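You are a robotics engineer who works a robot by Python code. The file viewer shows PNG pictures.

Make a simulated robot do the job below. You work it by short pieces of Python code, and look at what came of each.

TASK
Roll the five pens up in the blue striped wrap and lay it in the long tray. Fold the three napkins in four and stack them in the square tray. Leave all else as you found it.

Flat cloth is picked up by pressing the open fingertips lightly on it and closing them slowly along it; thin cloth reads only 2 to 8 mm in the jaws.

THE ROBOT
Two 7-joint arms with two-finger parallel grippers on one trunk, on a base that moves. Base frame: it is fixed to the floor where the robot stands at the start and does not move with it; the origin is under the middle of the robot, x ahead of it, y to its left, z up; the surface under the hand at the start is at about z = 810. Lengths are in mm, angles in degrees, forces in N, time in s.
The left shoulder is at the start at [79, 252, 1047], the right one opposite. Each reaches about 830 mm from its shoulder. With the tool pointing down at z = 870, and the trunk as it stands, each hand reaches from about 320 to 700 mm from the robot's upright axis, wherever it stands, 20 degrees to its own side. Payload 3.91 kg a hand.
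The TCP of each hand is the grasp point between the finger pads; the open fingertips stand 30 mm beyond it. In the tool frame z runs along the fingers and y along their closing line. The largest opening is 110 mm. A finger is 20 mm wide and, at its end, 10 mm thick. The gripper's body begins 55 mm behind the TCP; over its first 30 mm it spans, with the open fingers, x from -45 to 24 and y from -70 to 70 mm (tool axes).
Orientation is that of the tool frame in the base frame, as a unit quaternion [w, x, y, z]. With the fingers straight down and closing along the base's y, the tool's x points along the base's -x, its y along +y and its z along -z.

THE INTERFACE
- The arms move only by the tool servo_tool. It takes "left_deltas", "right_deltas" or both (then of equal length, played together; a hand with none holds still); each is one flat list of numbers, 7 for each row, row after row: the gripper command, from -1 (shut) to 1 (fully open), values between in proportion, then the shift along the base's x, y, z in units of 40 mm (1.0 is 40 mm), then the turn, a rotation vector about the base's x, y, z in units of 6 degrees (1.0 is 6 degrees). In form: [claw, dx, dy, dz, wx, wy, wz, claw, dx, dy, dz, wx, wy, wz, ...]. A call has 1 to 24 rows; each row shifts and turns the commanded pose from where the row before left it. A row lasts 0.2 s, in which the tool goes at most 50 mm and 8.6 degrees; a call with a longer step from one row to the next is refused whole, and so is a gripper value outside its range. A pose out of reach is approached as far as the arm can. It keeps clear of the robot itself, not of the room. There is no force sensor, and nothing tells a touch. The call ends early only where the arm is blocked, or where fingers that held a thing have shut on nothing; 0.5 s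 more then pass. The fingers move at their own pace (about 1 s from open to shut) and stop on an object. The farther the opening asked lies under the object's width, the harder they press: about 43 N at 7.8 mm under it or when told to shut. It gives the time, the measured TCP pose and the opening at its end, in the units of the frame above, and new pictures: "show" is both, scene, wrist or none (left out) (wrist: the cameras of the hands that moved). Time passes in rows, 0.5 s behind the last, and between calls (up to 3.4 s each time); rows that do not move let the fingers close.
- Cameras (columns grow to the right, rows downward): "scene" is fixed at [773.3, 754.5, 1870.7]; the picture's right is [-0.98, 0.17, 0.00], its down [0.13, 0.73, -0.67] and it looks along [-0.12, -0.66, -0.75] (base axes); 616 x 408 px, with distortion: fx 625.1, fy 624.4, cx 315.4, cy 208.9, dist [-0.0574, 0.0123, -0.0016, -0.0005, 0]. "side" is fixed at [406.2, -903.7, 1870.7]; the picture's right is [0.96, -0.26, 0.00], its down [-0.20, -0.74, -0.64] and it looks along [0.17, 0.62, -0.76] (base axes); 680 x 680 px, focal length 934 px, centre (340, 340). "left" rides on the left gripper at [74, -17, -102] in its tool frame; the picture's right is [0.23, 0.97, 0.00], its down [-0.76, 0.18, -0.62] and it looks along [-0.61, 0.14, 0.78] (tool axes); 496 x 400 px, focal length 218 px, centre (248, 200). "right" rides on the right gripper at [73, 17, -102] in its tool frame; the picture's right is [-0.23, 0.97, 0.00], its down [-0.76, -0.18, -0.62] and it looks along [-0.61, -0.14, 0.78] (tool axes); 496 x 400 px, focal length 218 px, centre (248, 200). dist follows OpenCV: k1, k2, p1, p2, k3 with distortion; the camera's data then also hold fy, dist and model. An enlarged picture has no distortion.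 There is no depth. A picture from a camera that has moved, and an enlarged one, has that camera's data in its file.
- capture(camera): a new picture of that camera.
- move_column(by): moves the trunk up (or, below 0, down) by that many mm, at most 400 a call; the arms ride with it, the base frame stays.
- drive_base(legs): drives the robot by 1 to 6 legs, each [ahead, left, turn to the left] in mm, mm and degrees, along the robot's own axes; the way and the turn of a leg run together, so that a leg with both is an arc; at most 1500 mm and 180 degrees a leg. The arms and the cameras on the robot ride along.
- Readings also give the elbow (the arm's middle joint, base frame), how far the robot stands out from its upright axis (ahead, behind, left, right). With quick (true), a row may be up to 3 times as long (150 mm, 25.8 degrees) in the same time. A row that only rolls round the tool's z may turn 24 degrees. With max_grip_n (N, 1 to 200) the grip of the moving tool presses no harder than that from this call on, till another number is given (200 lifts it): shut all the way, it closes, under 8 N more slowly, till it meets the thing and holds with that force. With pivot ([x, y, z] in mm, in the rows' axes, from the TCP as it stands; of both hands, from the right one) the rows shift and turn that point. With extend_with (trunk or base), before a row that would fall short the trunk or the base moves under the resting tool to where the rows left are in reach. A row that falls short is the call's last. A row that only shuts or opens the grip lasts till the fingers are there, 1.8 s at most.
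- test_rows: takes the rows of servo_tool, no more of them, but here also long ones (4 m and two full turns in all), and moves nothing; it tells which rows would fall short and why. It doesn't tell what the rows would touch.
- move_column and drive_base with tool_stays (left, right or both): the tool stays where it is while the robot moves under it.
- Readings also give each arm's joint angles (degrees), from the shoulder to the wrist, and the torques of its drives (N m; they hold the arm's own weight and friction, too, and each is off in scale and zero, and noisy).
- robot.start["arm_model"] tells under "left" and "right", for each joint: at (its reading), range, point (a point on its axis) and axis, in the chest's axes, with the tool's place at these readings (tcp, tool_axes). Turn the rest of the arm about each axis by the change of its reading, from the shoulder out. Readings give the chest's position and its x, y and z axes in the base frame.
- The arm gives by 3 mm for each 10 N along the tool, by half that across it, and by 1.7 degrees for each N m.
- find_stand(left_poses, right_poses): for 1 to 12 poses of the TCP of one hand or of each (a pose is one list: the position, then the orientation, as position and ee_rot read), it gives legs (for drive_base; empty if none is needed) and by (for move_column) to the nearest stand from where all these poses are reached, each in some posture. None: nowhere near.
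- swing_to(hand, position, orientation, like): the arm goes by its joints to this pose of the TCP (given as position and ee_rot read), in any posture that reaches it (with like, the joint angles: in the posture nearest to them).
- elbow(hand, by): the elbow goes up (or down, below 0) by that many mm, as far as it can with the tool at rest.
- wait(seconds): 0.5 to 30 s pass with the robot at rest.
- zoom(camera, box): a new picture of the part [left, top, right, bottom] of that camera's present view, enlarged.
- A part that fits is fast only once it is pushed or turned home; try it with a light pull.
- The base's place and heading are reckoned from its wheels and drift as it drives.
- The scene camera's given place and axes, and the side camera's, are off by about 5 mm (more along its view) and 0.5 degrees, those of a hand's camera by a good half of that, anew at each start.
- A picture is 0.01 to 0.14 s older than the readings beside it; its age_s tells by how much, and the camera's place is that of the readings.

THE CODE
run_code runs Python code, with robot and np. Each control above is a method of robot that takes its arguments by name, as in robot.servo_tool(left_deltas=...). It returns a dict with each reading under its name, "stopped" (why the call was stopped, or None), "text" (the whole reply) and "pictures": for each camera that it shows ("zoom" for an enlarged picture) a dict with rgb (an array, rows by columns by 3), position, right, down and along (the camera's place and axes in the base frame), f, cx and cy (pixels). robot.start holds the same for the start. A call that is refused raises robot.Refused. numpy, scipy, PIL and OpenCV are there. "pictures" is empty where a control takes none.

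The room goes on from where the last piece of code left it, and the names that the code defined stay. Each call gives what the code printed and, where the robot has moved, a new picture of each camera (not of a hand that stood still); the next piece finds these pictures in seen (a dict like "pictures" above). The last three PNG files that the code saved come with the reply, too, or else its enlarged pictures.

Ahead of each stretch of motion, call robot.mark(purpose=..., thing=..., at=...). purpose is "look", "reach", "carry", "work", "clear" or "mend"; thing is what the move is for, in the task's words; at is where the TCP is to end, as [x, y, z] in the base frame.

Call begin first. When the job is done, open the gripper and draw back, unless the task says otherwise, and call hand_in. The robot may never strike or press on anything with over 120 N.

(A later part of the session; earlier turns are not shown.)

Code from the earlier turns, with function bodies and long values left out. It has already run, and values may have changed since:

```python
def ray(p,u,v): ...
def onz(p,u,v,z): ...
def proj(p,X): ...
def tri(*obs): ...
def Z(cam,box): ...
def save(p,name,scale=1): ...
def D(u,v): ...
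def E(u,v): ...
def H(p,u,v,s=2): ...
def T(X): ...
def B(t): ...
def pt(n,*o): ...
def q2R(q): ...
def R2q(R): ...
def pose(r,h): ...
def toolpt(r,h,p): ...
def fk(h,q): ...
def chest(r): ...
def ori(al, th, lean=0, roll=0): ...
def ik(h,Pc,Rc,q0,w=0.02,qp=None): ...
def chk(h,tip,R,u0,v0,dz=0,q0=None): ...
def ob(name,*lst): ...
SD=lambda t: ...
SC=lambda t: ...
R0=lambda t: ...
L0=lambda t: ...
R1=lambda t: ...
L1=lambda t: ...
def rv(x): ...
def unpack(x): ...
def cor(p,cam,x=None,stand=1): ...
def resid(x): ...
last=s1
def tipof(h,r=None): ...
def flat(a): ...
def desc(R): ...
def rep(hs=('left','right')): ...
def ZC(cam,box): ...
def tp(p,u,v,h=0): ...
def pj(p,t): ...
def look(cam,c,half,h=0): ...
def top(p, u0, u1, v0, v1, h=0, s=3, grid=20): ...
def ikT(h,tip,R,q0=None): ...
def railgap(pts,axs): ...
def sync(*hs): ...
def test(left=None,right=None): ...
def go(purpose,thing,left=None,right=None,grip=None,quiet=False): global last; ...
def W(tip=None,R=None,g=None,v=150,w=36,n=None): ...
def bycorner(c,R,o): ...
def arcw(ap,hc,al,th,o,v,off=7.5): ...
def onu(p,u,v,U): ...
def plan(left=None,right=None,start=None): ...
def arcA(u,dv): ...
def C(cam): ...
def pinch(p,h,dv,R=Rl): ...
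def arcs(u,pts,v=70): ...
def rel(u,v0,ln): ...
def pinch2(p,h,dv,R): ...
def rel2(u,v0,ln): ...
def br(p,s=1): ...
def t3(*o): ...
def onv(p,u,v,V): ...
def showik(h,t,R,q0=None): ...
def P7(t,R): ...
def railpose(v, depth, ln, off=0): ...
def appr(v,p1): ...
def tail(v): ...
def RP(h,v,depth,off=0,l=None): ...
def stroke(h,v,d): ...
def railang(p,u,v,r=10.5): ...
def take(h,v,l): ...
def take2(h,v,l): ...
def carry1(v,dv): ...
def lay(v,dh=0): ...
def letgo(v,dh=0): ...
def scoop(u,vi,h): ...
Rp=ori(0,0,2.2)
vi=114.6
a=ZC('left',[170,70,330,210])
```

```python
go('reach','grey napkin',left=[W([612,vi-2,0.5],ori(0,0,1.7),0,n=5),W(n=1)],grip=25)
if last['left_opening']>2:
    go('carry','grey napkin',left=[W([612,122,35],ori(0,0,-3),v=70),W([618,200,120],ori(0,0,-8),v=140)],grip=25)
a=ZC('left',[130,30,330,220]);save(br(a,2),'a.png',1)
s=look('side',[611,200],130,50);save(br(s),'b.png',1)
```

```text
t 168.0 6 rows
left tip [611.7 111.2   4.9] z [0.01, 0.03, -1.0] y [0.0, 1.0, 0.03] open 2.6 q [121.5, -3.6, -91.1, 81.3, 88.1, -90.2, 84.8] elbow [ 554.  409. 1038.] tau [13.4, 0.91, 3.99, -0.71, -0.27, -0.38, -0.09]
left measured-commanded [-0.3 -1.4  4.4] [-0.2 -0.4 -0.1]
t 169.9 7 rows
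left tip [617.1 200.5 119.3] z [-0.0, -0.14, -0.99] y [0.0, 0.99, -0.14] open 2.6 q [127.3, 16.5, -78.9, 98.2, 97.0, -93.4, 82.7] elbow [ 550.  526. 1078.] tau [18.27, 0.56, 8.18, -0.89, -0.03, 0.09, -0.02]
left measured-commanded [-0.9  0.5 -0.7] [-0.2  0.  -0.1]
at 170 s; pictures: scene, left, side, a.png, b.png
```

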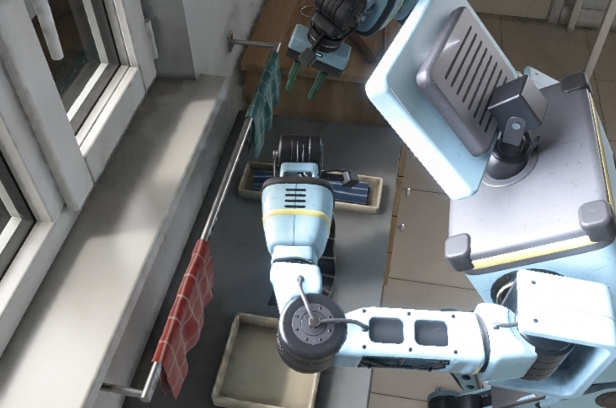

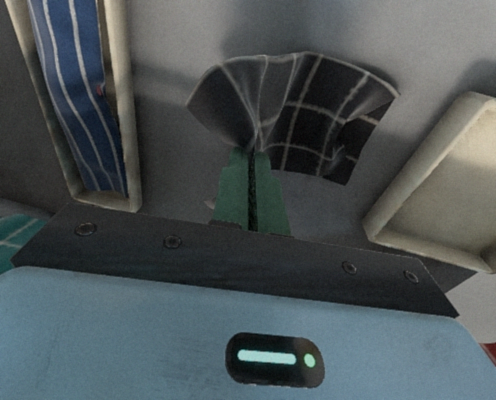

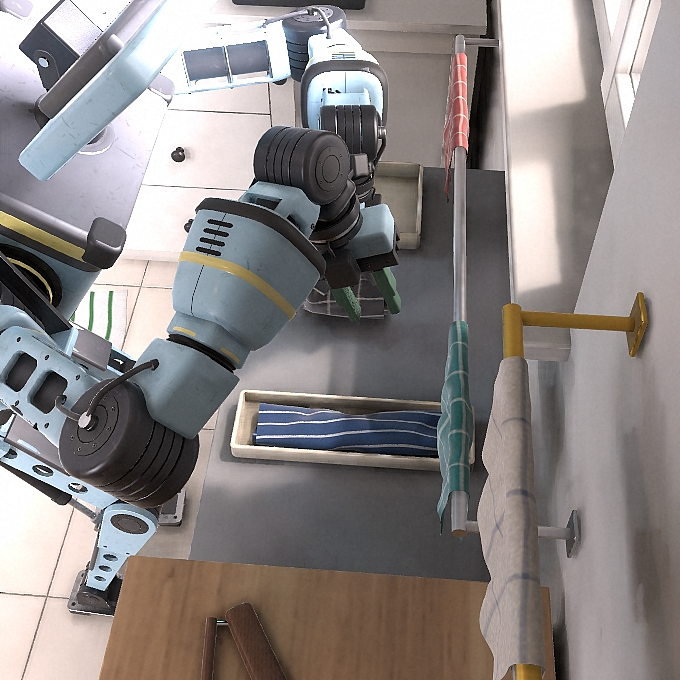

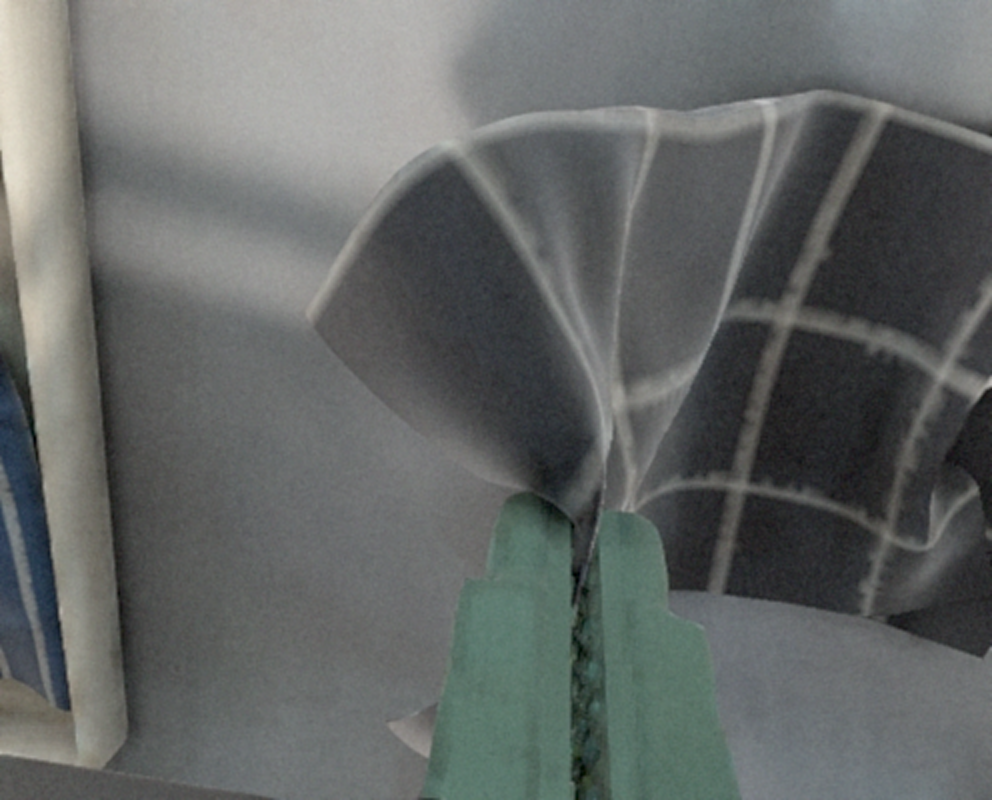

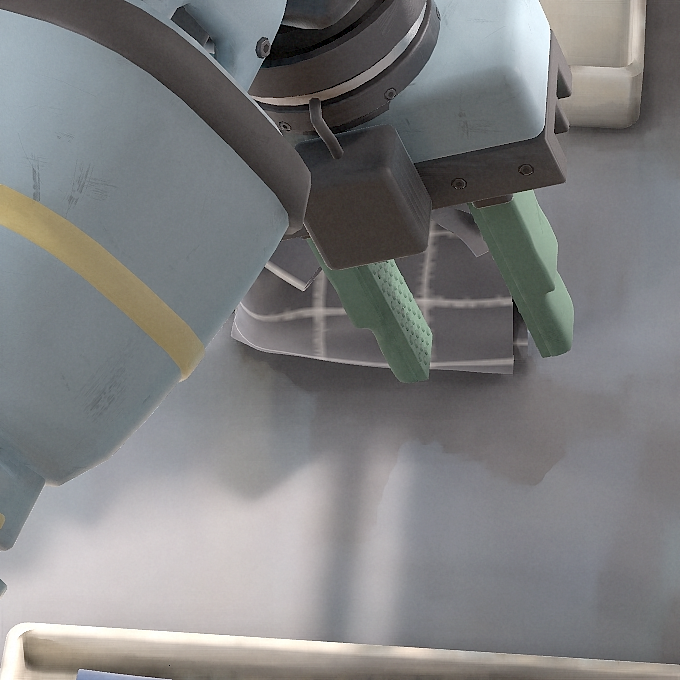

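```python
L=[W([628,315,225],ori(0,0,-8),v=150),W([636,402,258],ori(0,0,-5),v=110)]
test(L)
go('carry','grey napkin',left=L,grip=25)
a=ZC('left',[130,30,360,220]);save(br(a,2),'a.png',1)
s=look('side',[636,400],140,110);save(br(s),'b.png',1)
s=look('scene',[636,420],140,60);save(br(s,1.5),'c.png',1)
```

```text
10 rows every row is in reach
t 172.6 10 rows
left tip [635.5 401.9 258.2] z [-0.0, -0.09, -1.0] y [0.0, 1.0, -0.09] open 2.6 q [146.6, 40.2, -80.9, 95.0, 113.9, -107.4, 61.1] elbow [ 473.  652. 1160.] tau [15.95, -2.79, 7.38, -2.5, -0.05, 0.02, -0.06]
left measured-commanded [-0.5 -0.1  0.2] [-0.   0.  -0.2]
at 175 s; pictures: scene, left, side, a.png, b.png, c.png
```

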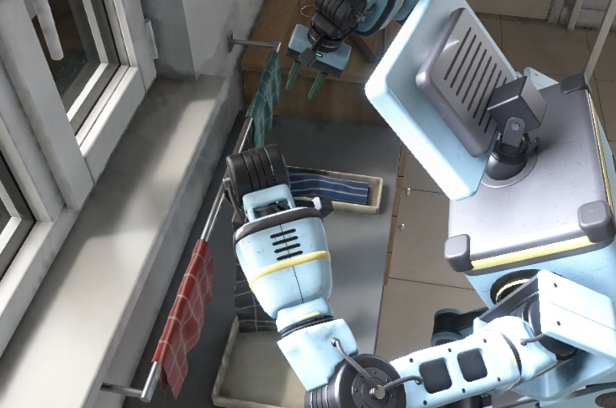

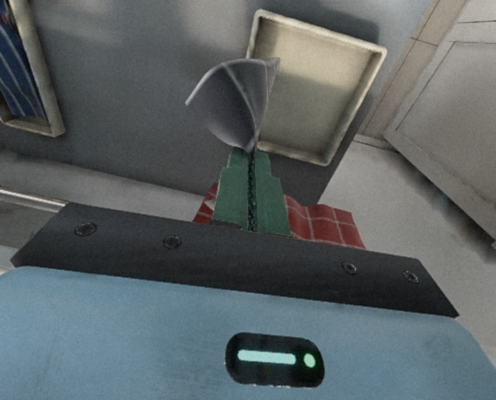

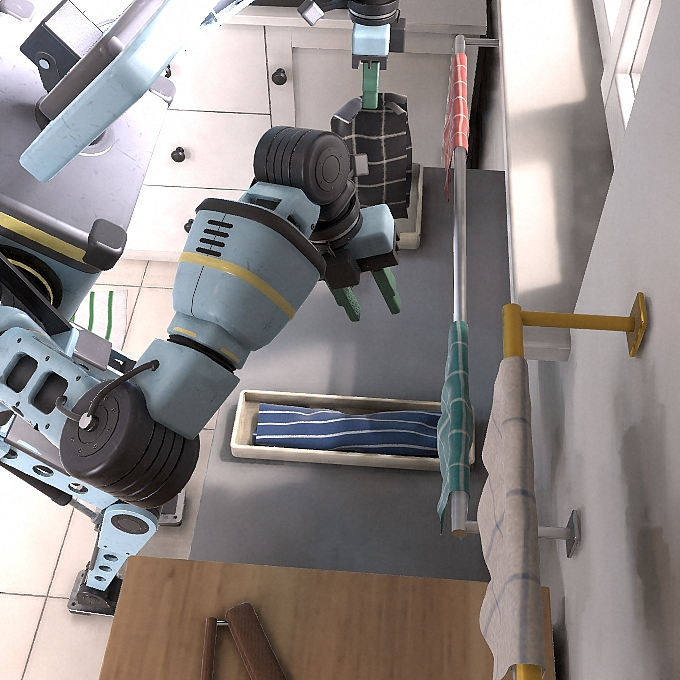

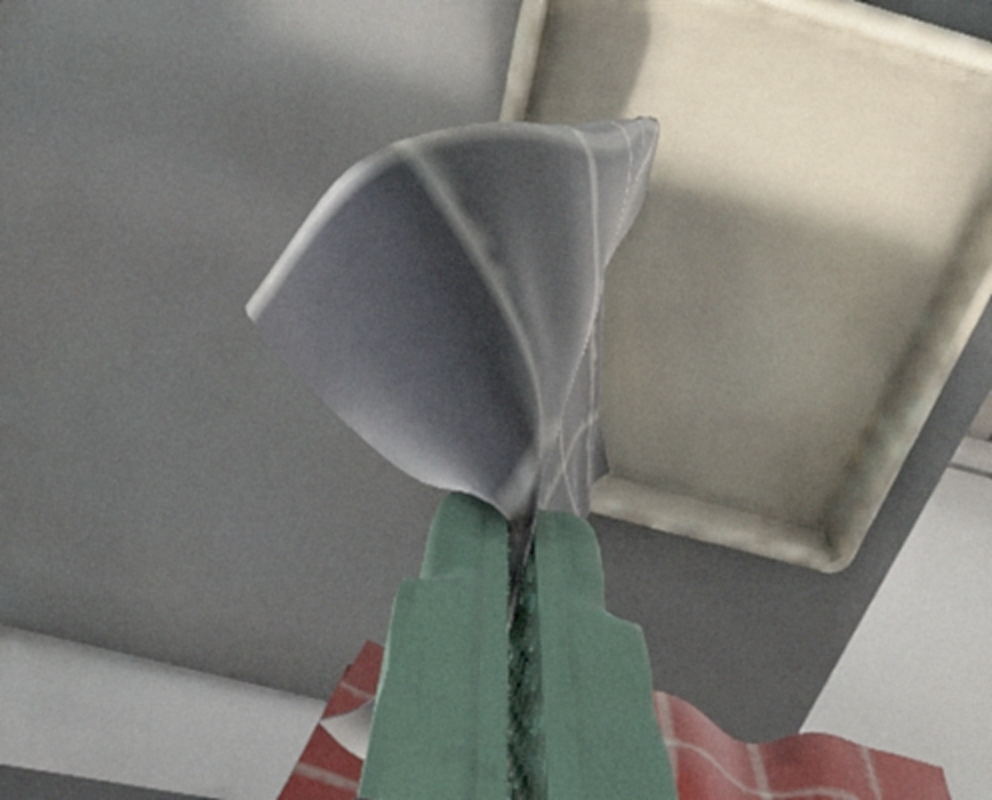

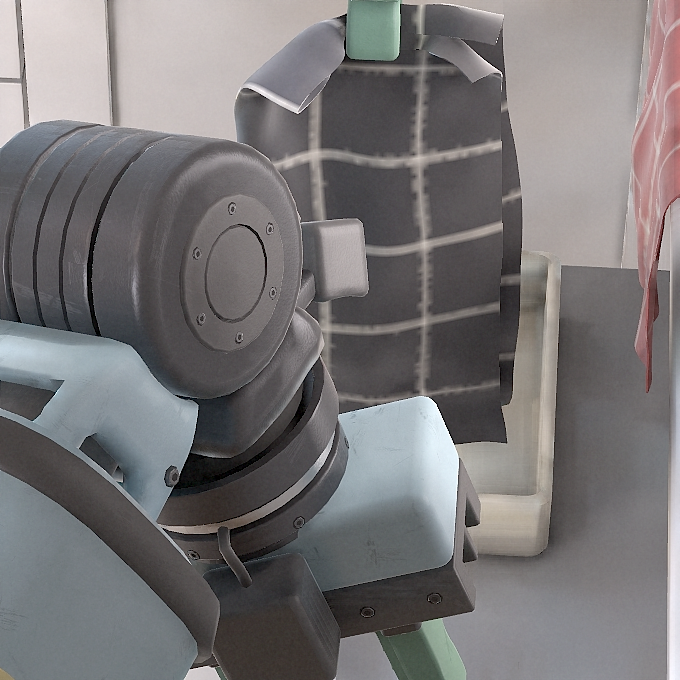

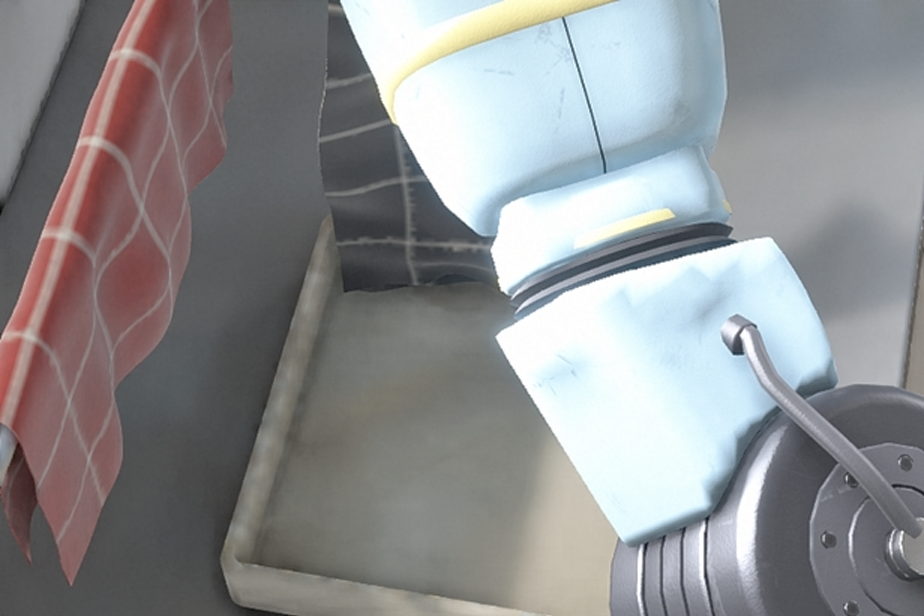

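```python
sS=look('side',[636,400],140,110);sC=look('scene',[636,420],140,60);a=ZC('left',[130,30,360,220])
print(onv(sS,507,441,400),onv(sS,513,400,420),onv(sC,343/1.5,292/1.5,400),onv(sC,343/1.5,292/1.5,420))
save(br(dict(rgb=top(sC,530,750,350,570,36,3))),'c.png',1)
```

```text
[702.7 400.   46.9] [704.4 420.   53.7] [710.9 400.   12. ] [702.3 420.   48.5]
at 175 s; pictures: c.png
```

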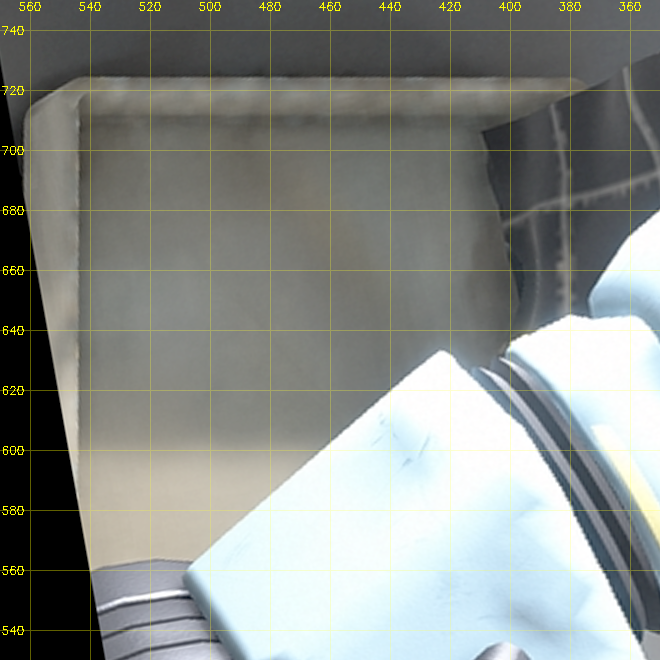

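```python
s1=ZC('side',[385,130,425,225]);s2=ZC('scene',[222,262,292,340])
save(br(s1,1.2),'a.png',1);save(br(s2,2),'b.png',1)
```

```text
at 175 s; pictures: a.png, b.png
```

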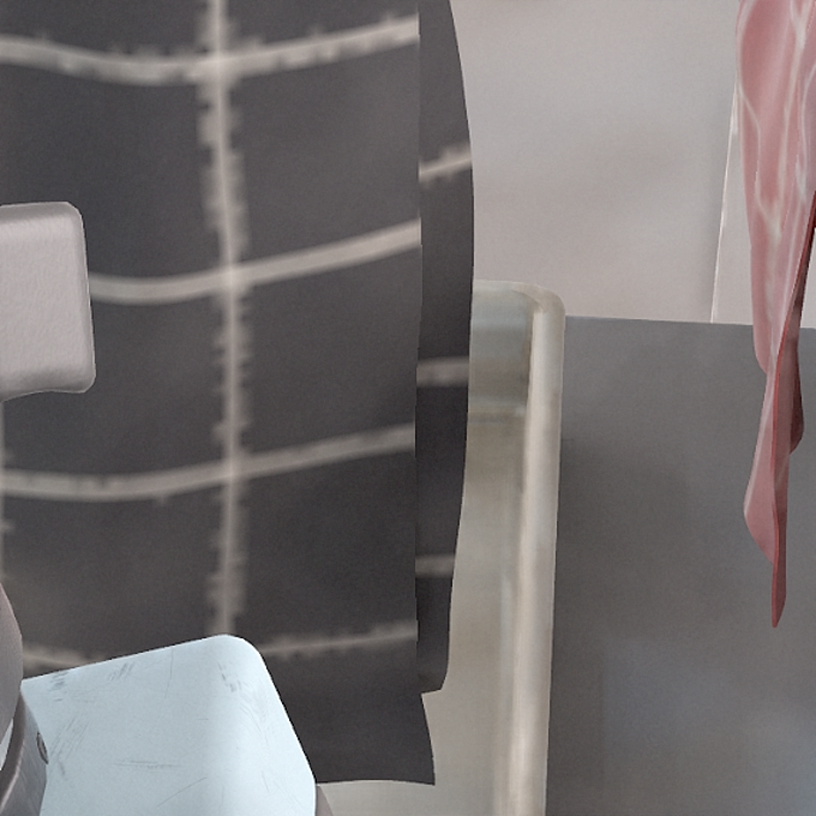

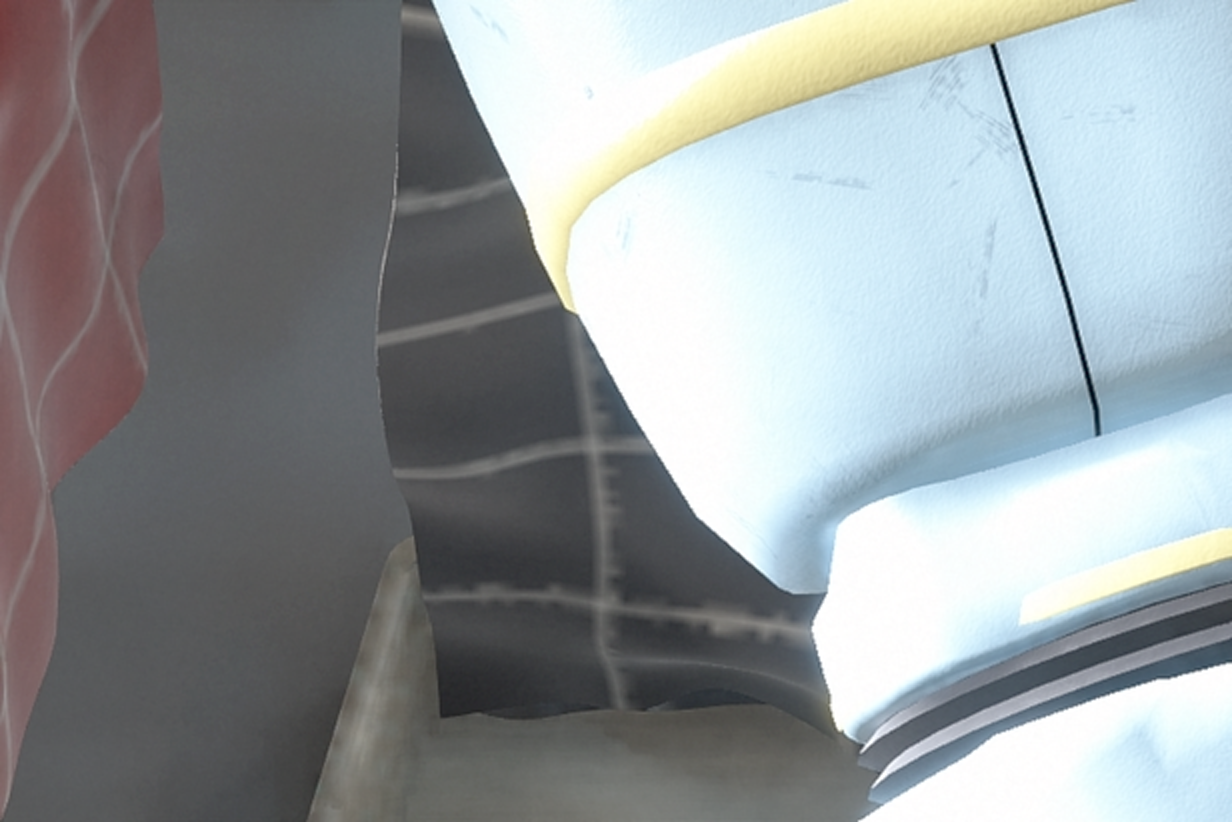

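```python
for (a,b) in [((470,155),(378,342)),((468,370),(392,473)),((453,565),(425,598)),((441,690),(440,716)),((434,785),(440,716))]:
    print(t3((s1,a[0]/1.2,a[1]/1.2),(s2,b[0]/2,b[1]/2)))
```

```text
(array([702.2, 418. , 169.4]), [0.2, 0.2])
(array([704.8, 414.6, 124.1]), [0.2, 0.2])
(array([704.2, 412. ,  80.2]), [0.1, 0.1])
(array([703.7, 415.5,  46.4]), [0.0, 0.0])
(array([705.4, 406.9,  30.9]), [1.9, 1.9])
at 175 s; pictures: none, as the robot has not moved
```

```python
def fold_in(u,dh=0,dv=0):
    P=[(390,234,-5,70),(403,215,-6,110),(452,172,-8,130),(503,114,-10,130),(482,84,-16,90),(452,50,-24,90),(439,24,-28,60)]
    return [W([u,a+dv,h+dh],ori(0,0,l),v=s) for a,h,l,s in P]
L=fold_in(631)
test(L)
go('work','grey napkin',left=L,grip=25)
a=ZC('left',[110,10,390,230]);save(br(a,2),'a.png',1)
s=look('side',[636,460],110,20);save(br(s),'b.png',1)
s=look('scene',[636,460],110,20);save(br(s,1.5),'c.png',1)
```

```text
16 rows every row is in reach
t 178.7 16 rows
left tip [630.7 439.1  23.7] z [0.0, -0.47, -0.88] y [-0.0, 0.88, -0.47] open 2.6 q [116.9, 63.7, -86.0, 110.4, 106.8, -69.5, 42.9] elbow [ 398.  745. 1029.] tau [13.79, 0.78, 8.45, 0.12, 0.36, 0.28, -0.09]
left measured-commanded [-0.3  0.1 -0.3] [ 0.  -0.1  0.1]
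at 179 s; pictures: scene, left, side, a.png, b.png, c.png
```

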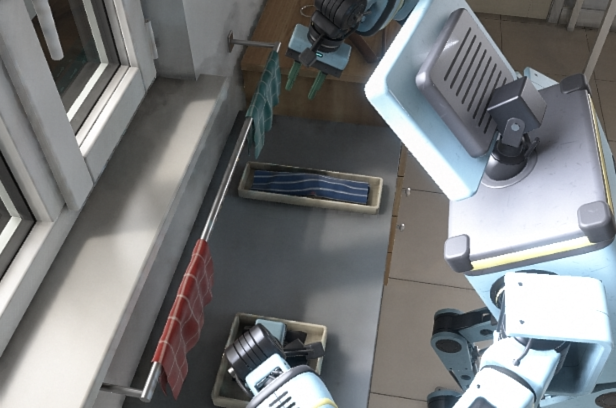

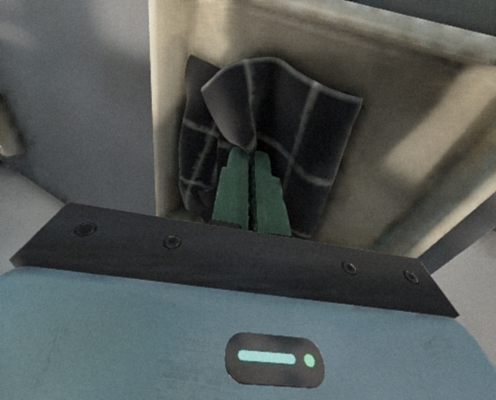

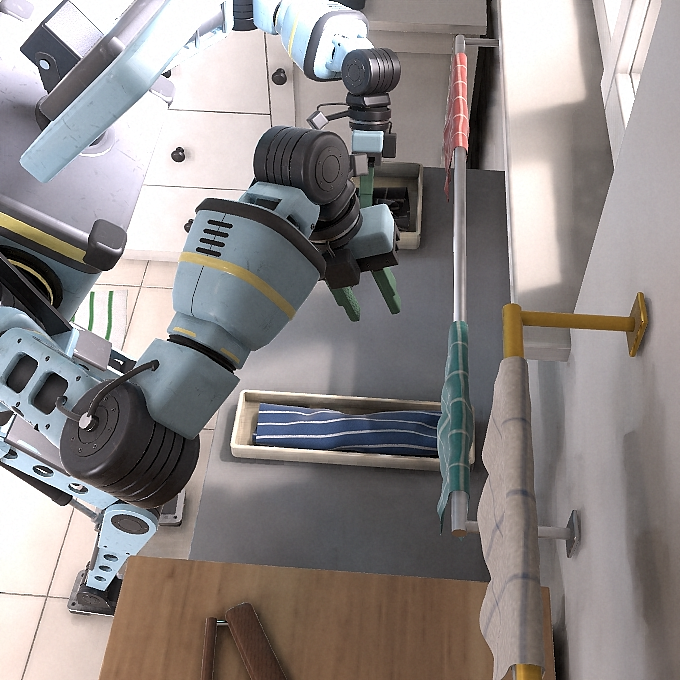

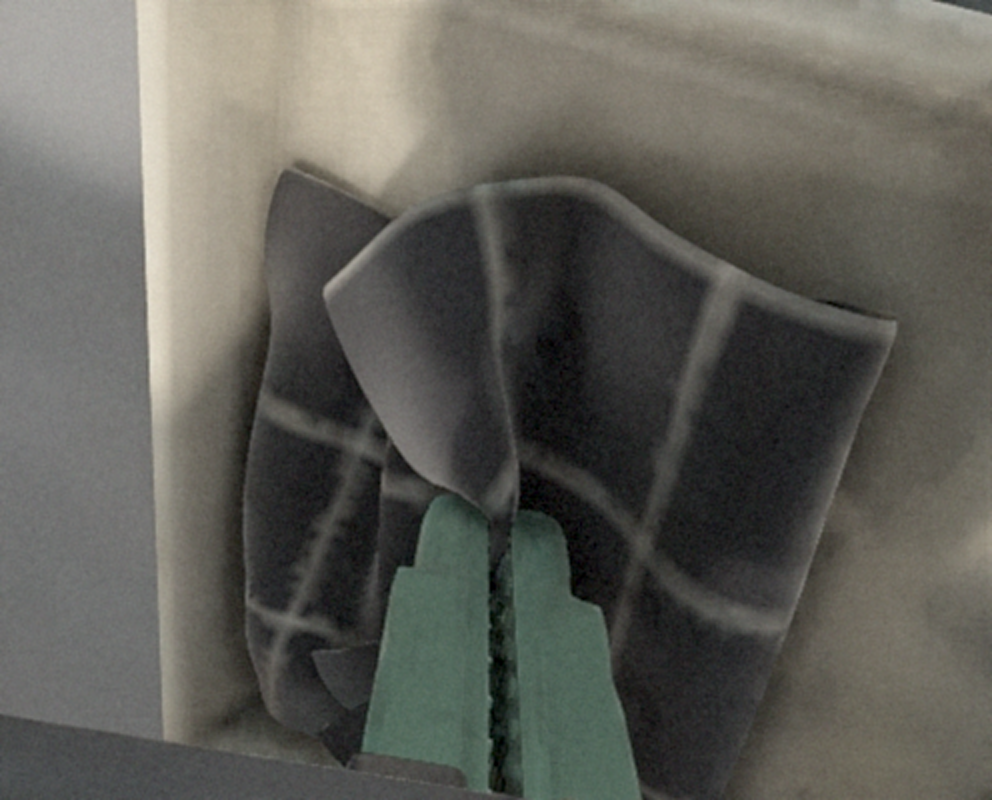

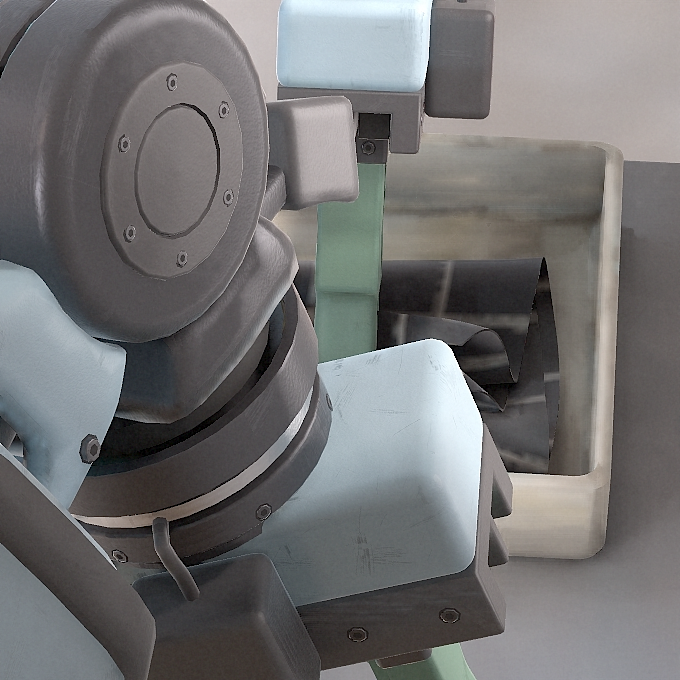

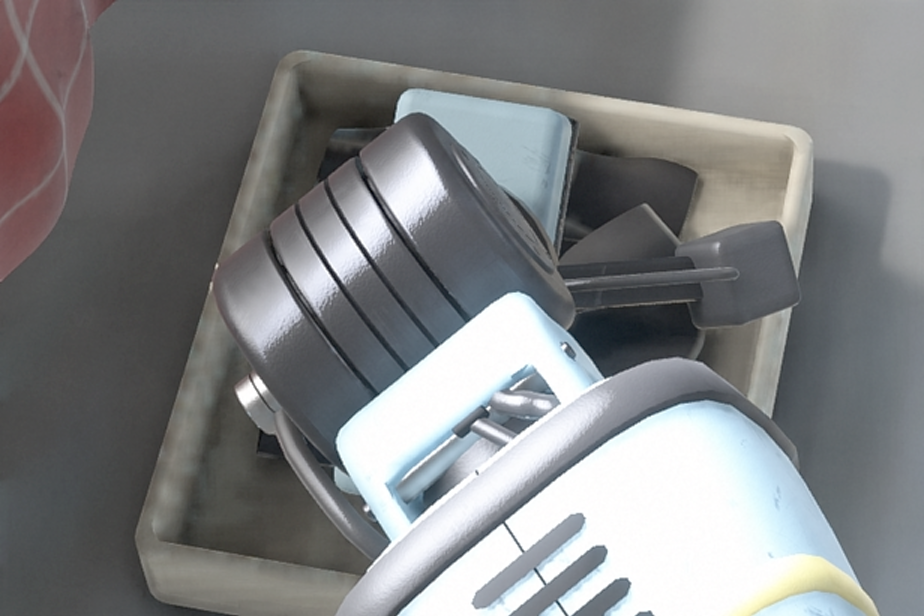

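```python
s2=C('left');save(br(dict(rgb=top(s2,540,730,360,560,10,4))),'b.png',1)
s=look('side',[636,460],110,20);save(br(dict(rgb=top(s,540,730,360,560,10,4))),'c.png',1)
```

```text
at 179 s; pictures: b.png, c.png
```

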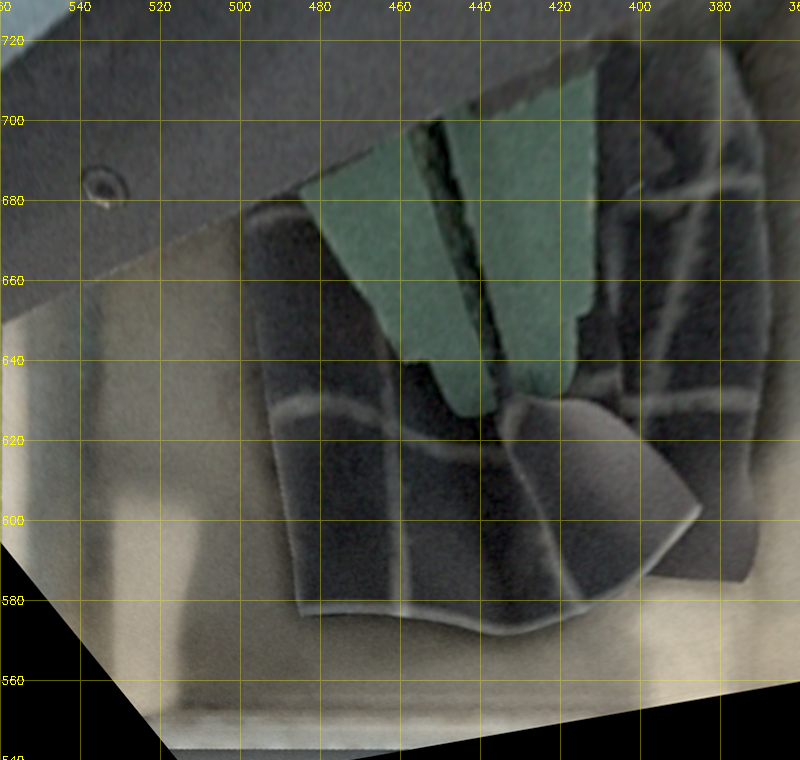

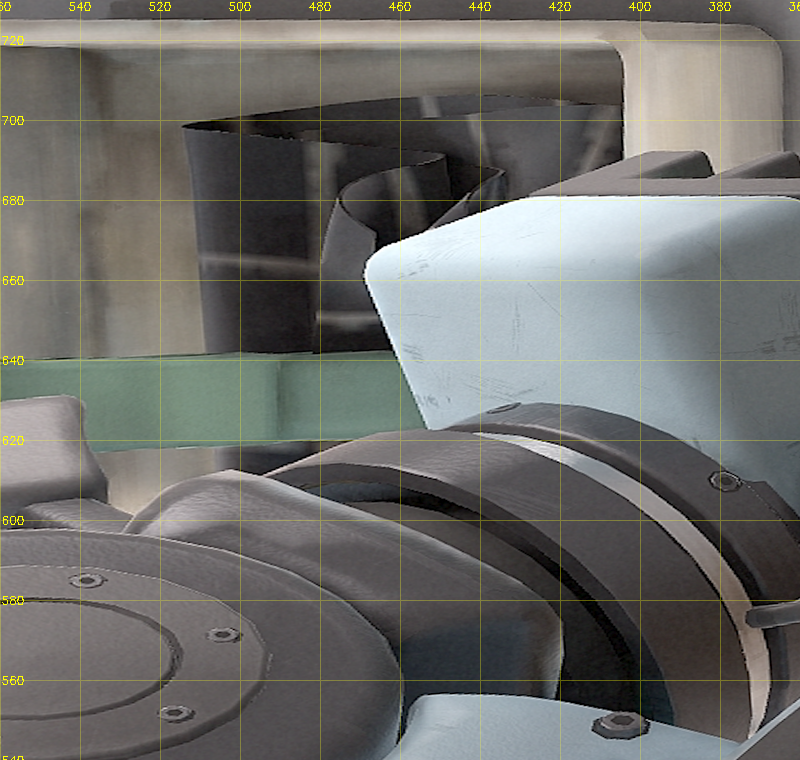

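```python
L=[W([630,470,75],ori(0,0,-18),v=120),W([629,505,105],ori(0,0,-10),v=120),W([628,536,113],ori(0,0,-5),v=70)]
test(L)
go('mend','grey napkin',left=L,grip=25)
s2=C('left');save(br(dict(rgb=top(s2,540,730,360,560,7,4))),'b.png',1)
s=look('side',[636,460],110,20);save(br(s),'c.png',1)
s=look('scene',[636,460],110,20);save(br(dict(rgb=top(s,540,730,360,560,7,4))),'a.png',1)
```

```text
7 rows every row is in reach
t 180.4 7 rows
left tip [627.4 536.3 112.6] z [-0.0, -0.09, -1.0] y [-0.0, 1.0, -0.09] open 2.6 q [132.8, 64.2, -85.5, 108.0, 101.8, -97.5, 45.4] elbow [ 393.  746. 1075.] tau [13.58, -1.73, 8.25, -0.97, -0.12, 0.01, 0.0]
left measured-commanded [-0.6  0.3 -0.4] [-0.1  0.1  0. ]
at 181 s; pictures: scene, left, side, b.png, c.png, a.png
```

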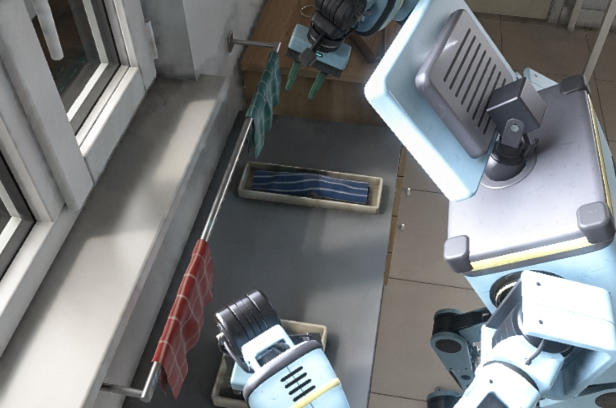

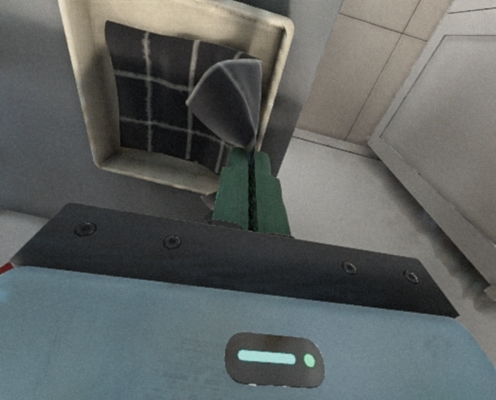

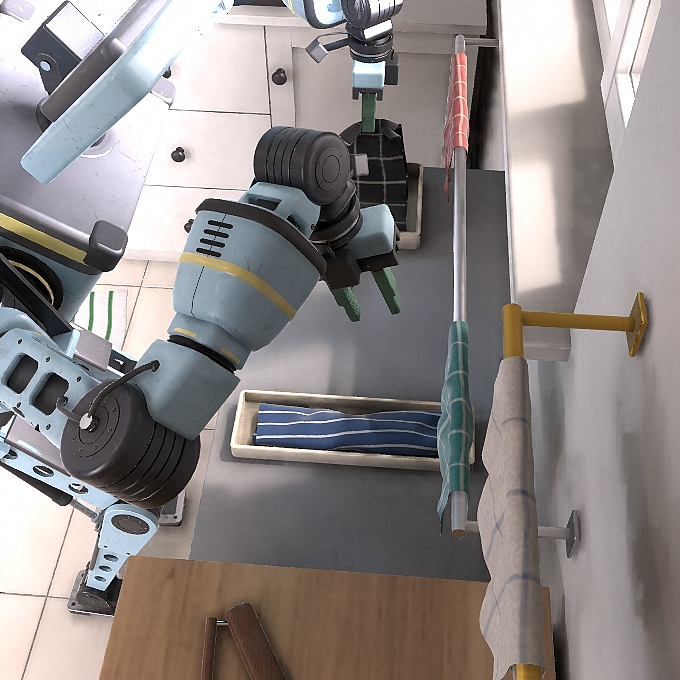

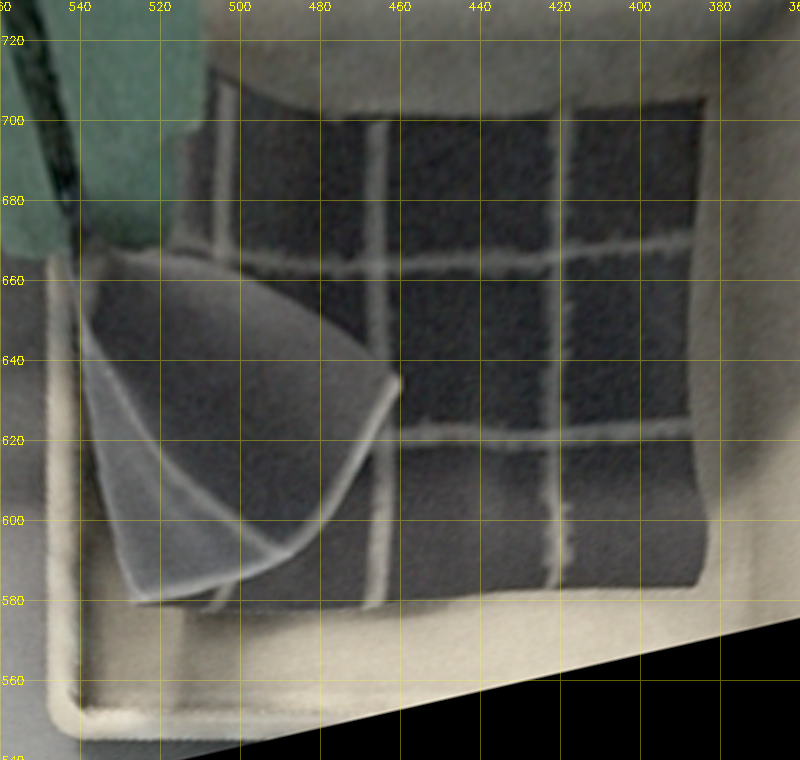

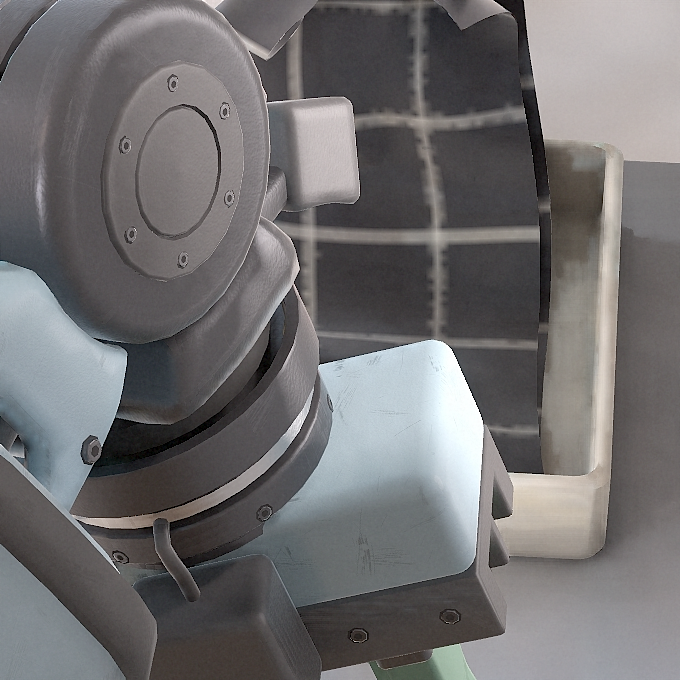

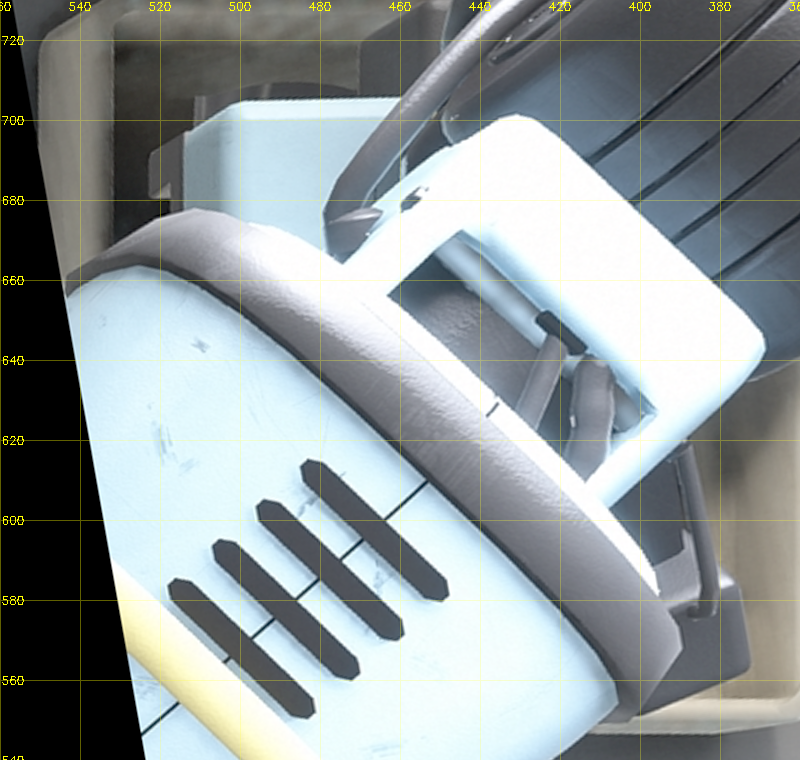

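```python
P=[(634,548,113,-4,50),(637,512,98,-10,110),(639,476,66,-19,110),(639,448,36,-26,90),(639,438,23,-28,50)]
L=[W([u,a,h],ori(0,0,l),v=s) for u,a,h,l,s in P]
go('work','grey napkin',left=L,grip=25)
s2=C('left');save(br(dict(rgb=top(s2,540,730,360,560,9,4))),'b.png',1)
s=look('side',[636,460],110,20);save(br(s),'c.png',1)
a=ZC('left',[110,10,390,230]);save(br(a,2),'a.png',1)
```

```text
t 183.4 10 rows
left tip [638.6 438.4  22.9] z [0.01, -0.47, -0.88] y [0.0, 0.88, -0.47] open 2.6 q [114.5, 62.6, -84.0, 108.6, 106.0, -69.8, 42.2] elbow [ 401.  741. 1026.] tau [12.69, 1.46, 8.78, 0.62, 0.22, 0.45, -0.04]
left measured-commanded [-0.4  0.4 -0.1] [-0.2 -0.4  0.1]
at 183 s; pictures: scene, left, side, b.png, c.png, a.png
```

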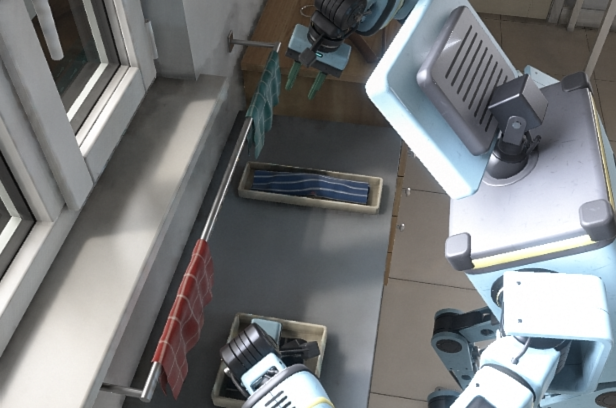

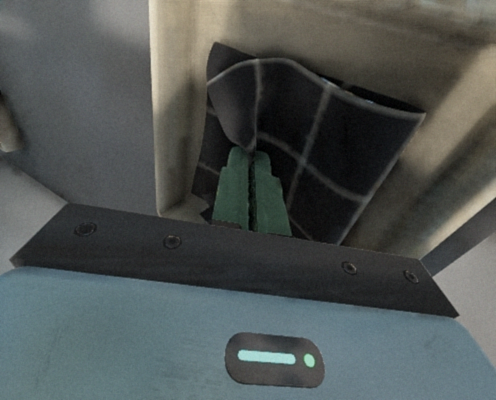

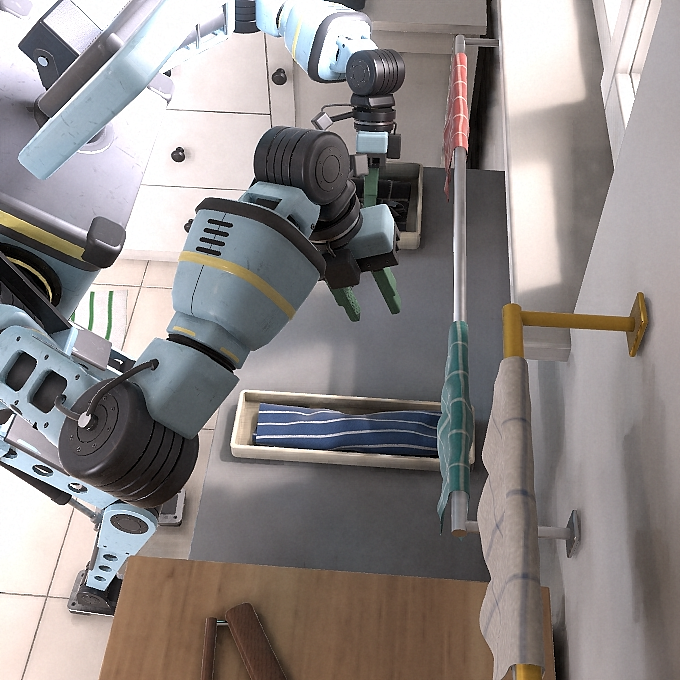

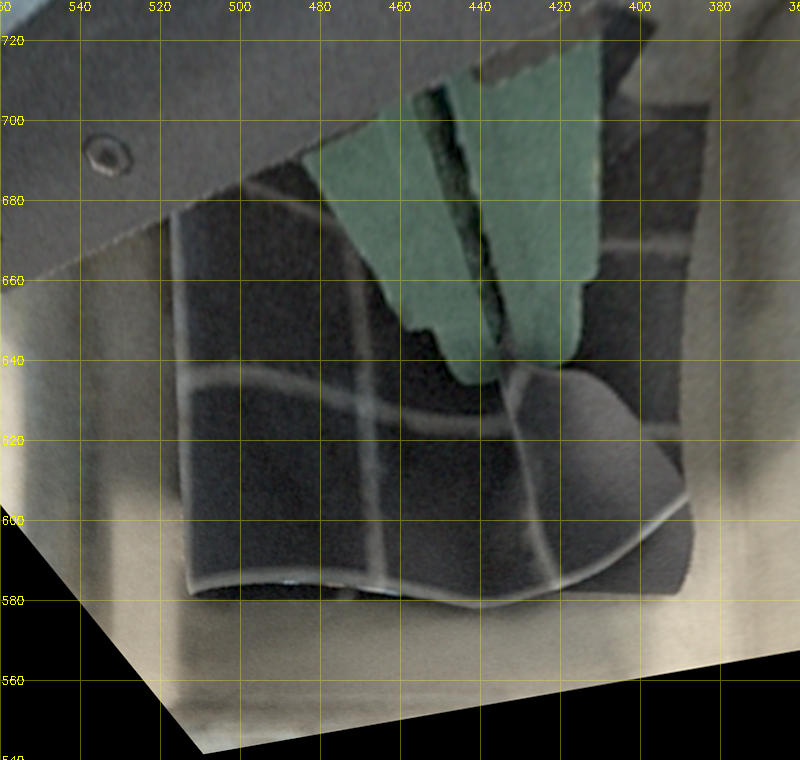

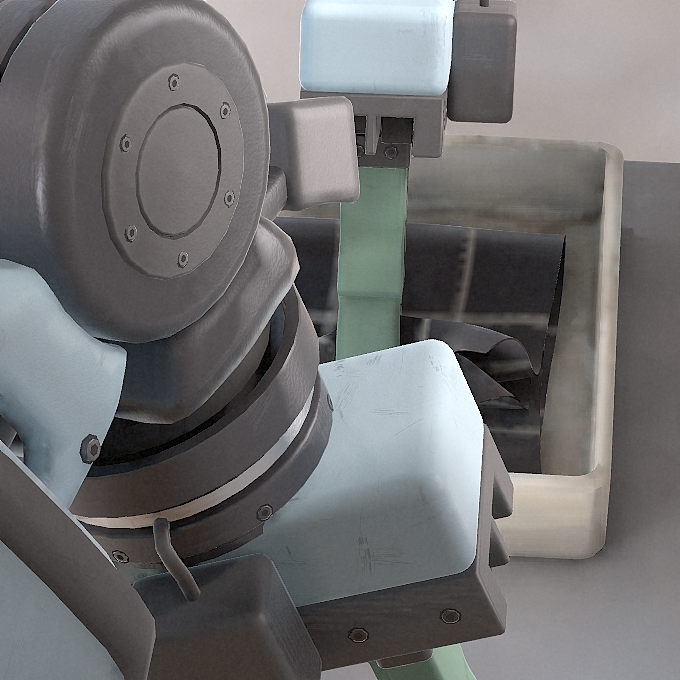

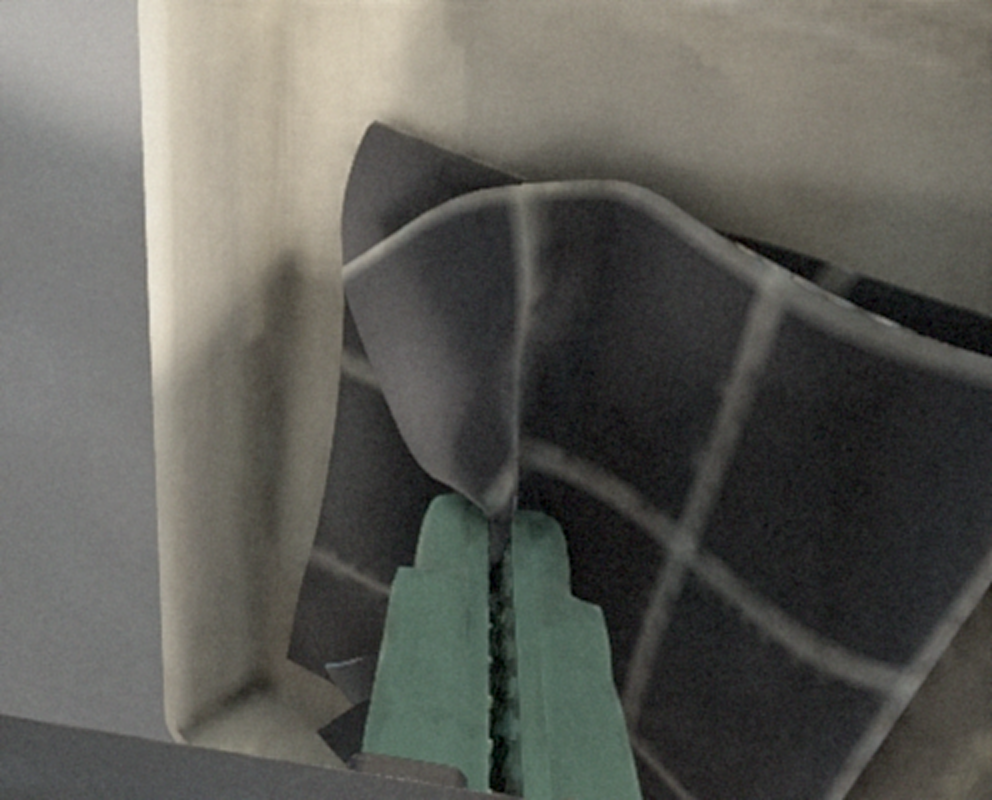

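```python
def drop(u,v,dh=0): return [W([u,v-4,22+dh],ori(0,0,-28),v=40),W([u,v-17,28+dh],ori(0,0,-28),30,n=3),W([u,v-28,26+dh],ori(0,0,-26),30,v=40),W([u-4,v-34,85+dh],ori(0,0,-12),30,v=120)]
go('clear','grey napkin',left=drop(639,438),grip=25)
s2=C('left');save(br(dict(rgb=top(s2,540,730,360,560,9,4))),'b.png',1)
s=look('side',[636,460],110,20);save(br(s),'c.png',1)
a=ZC('left',[150,20,400,230]);save(br(a,2),'a.png',1)
```

```text
t 185.5 8 rows
left tip [634.8 404.9  85.1] z [0.01, -0.21, -0.98] y [-0.0, 0.98, -0.21] open 30.4 q [128.6, 50.9, -86.3, 110.5, 101.7, -85.7, 60.2] elbow [ 455.  699. 1070.] tau [14.5, -0.37, 7.91, -1.41, 0.1, 0.32, -0.05]
left measured-commanded [-0.2  0.9  0.1] [ 0.  -0.3  0.2]
at 186 s; pictures: scene, left, side, b.png, c.png, a.png
```

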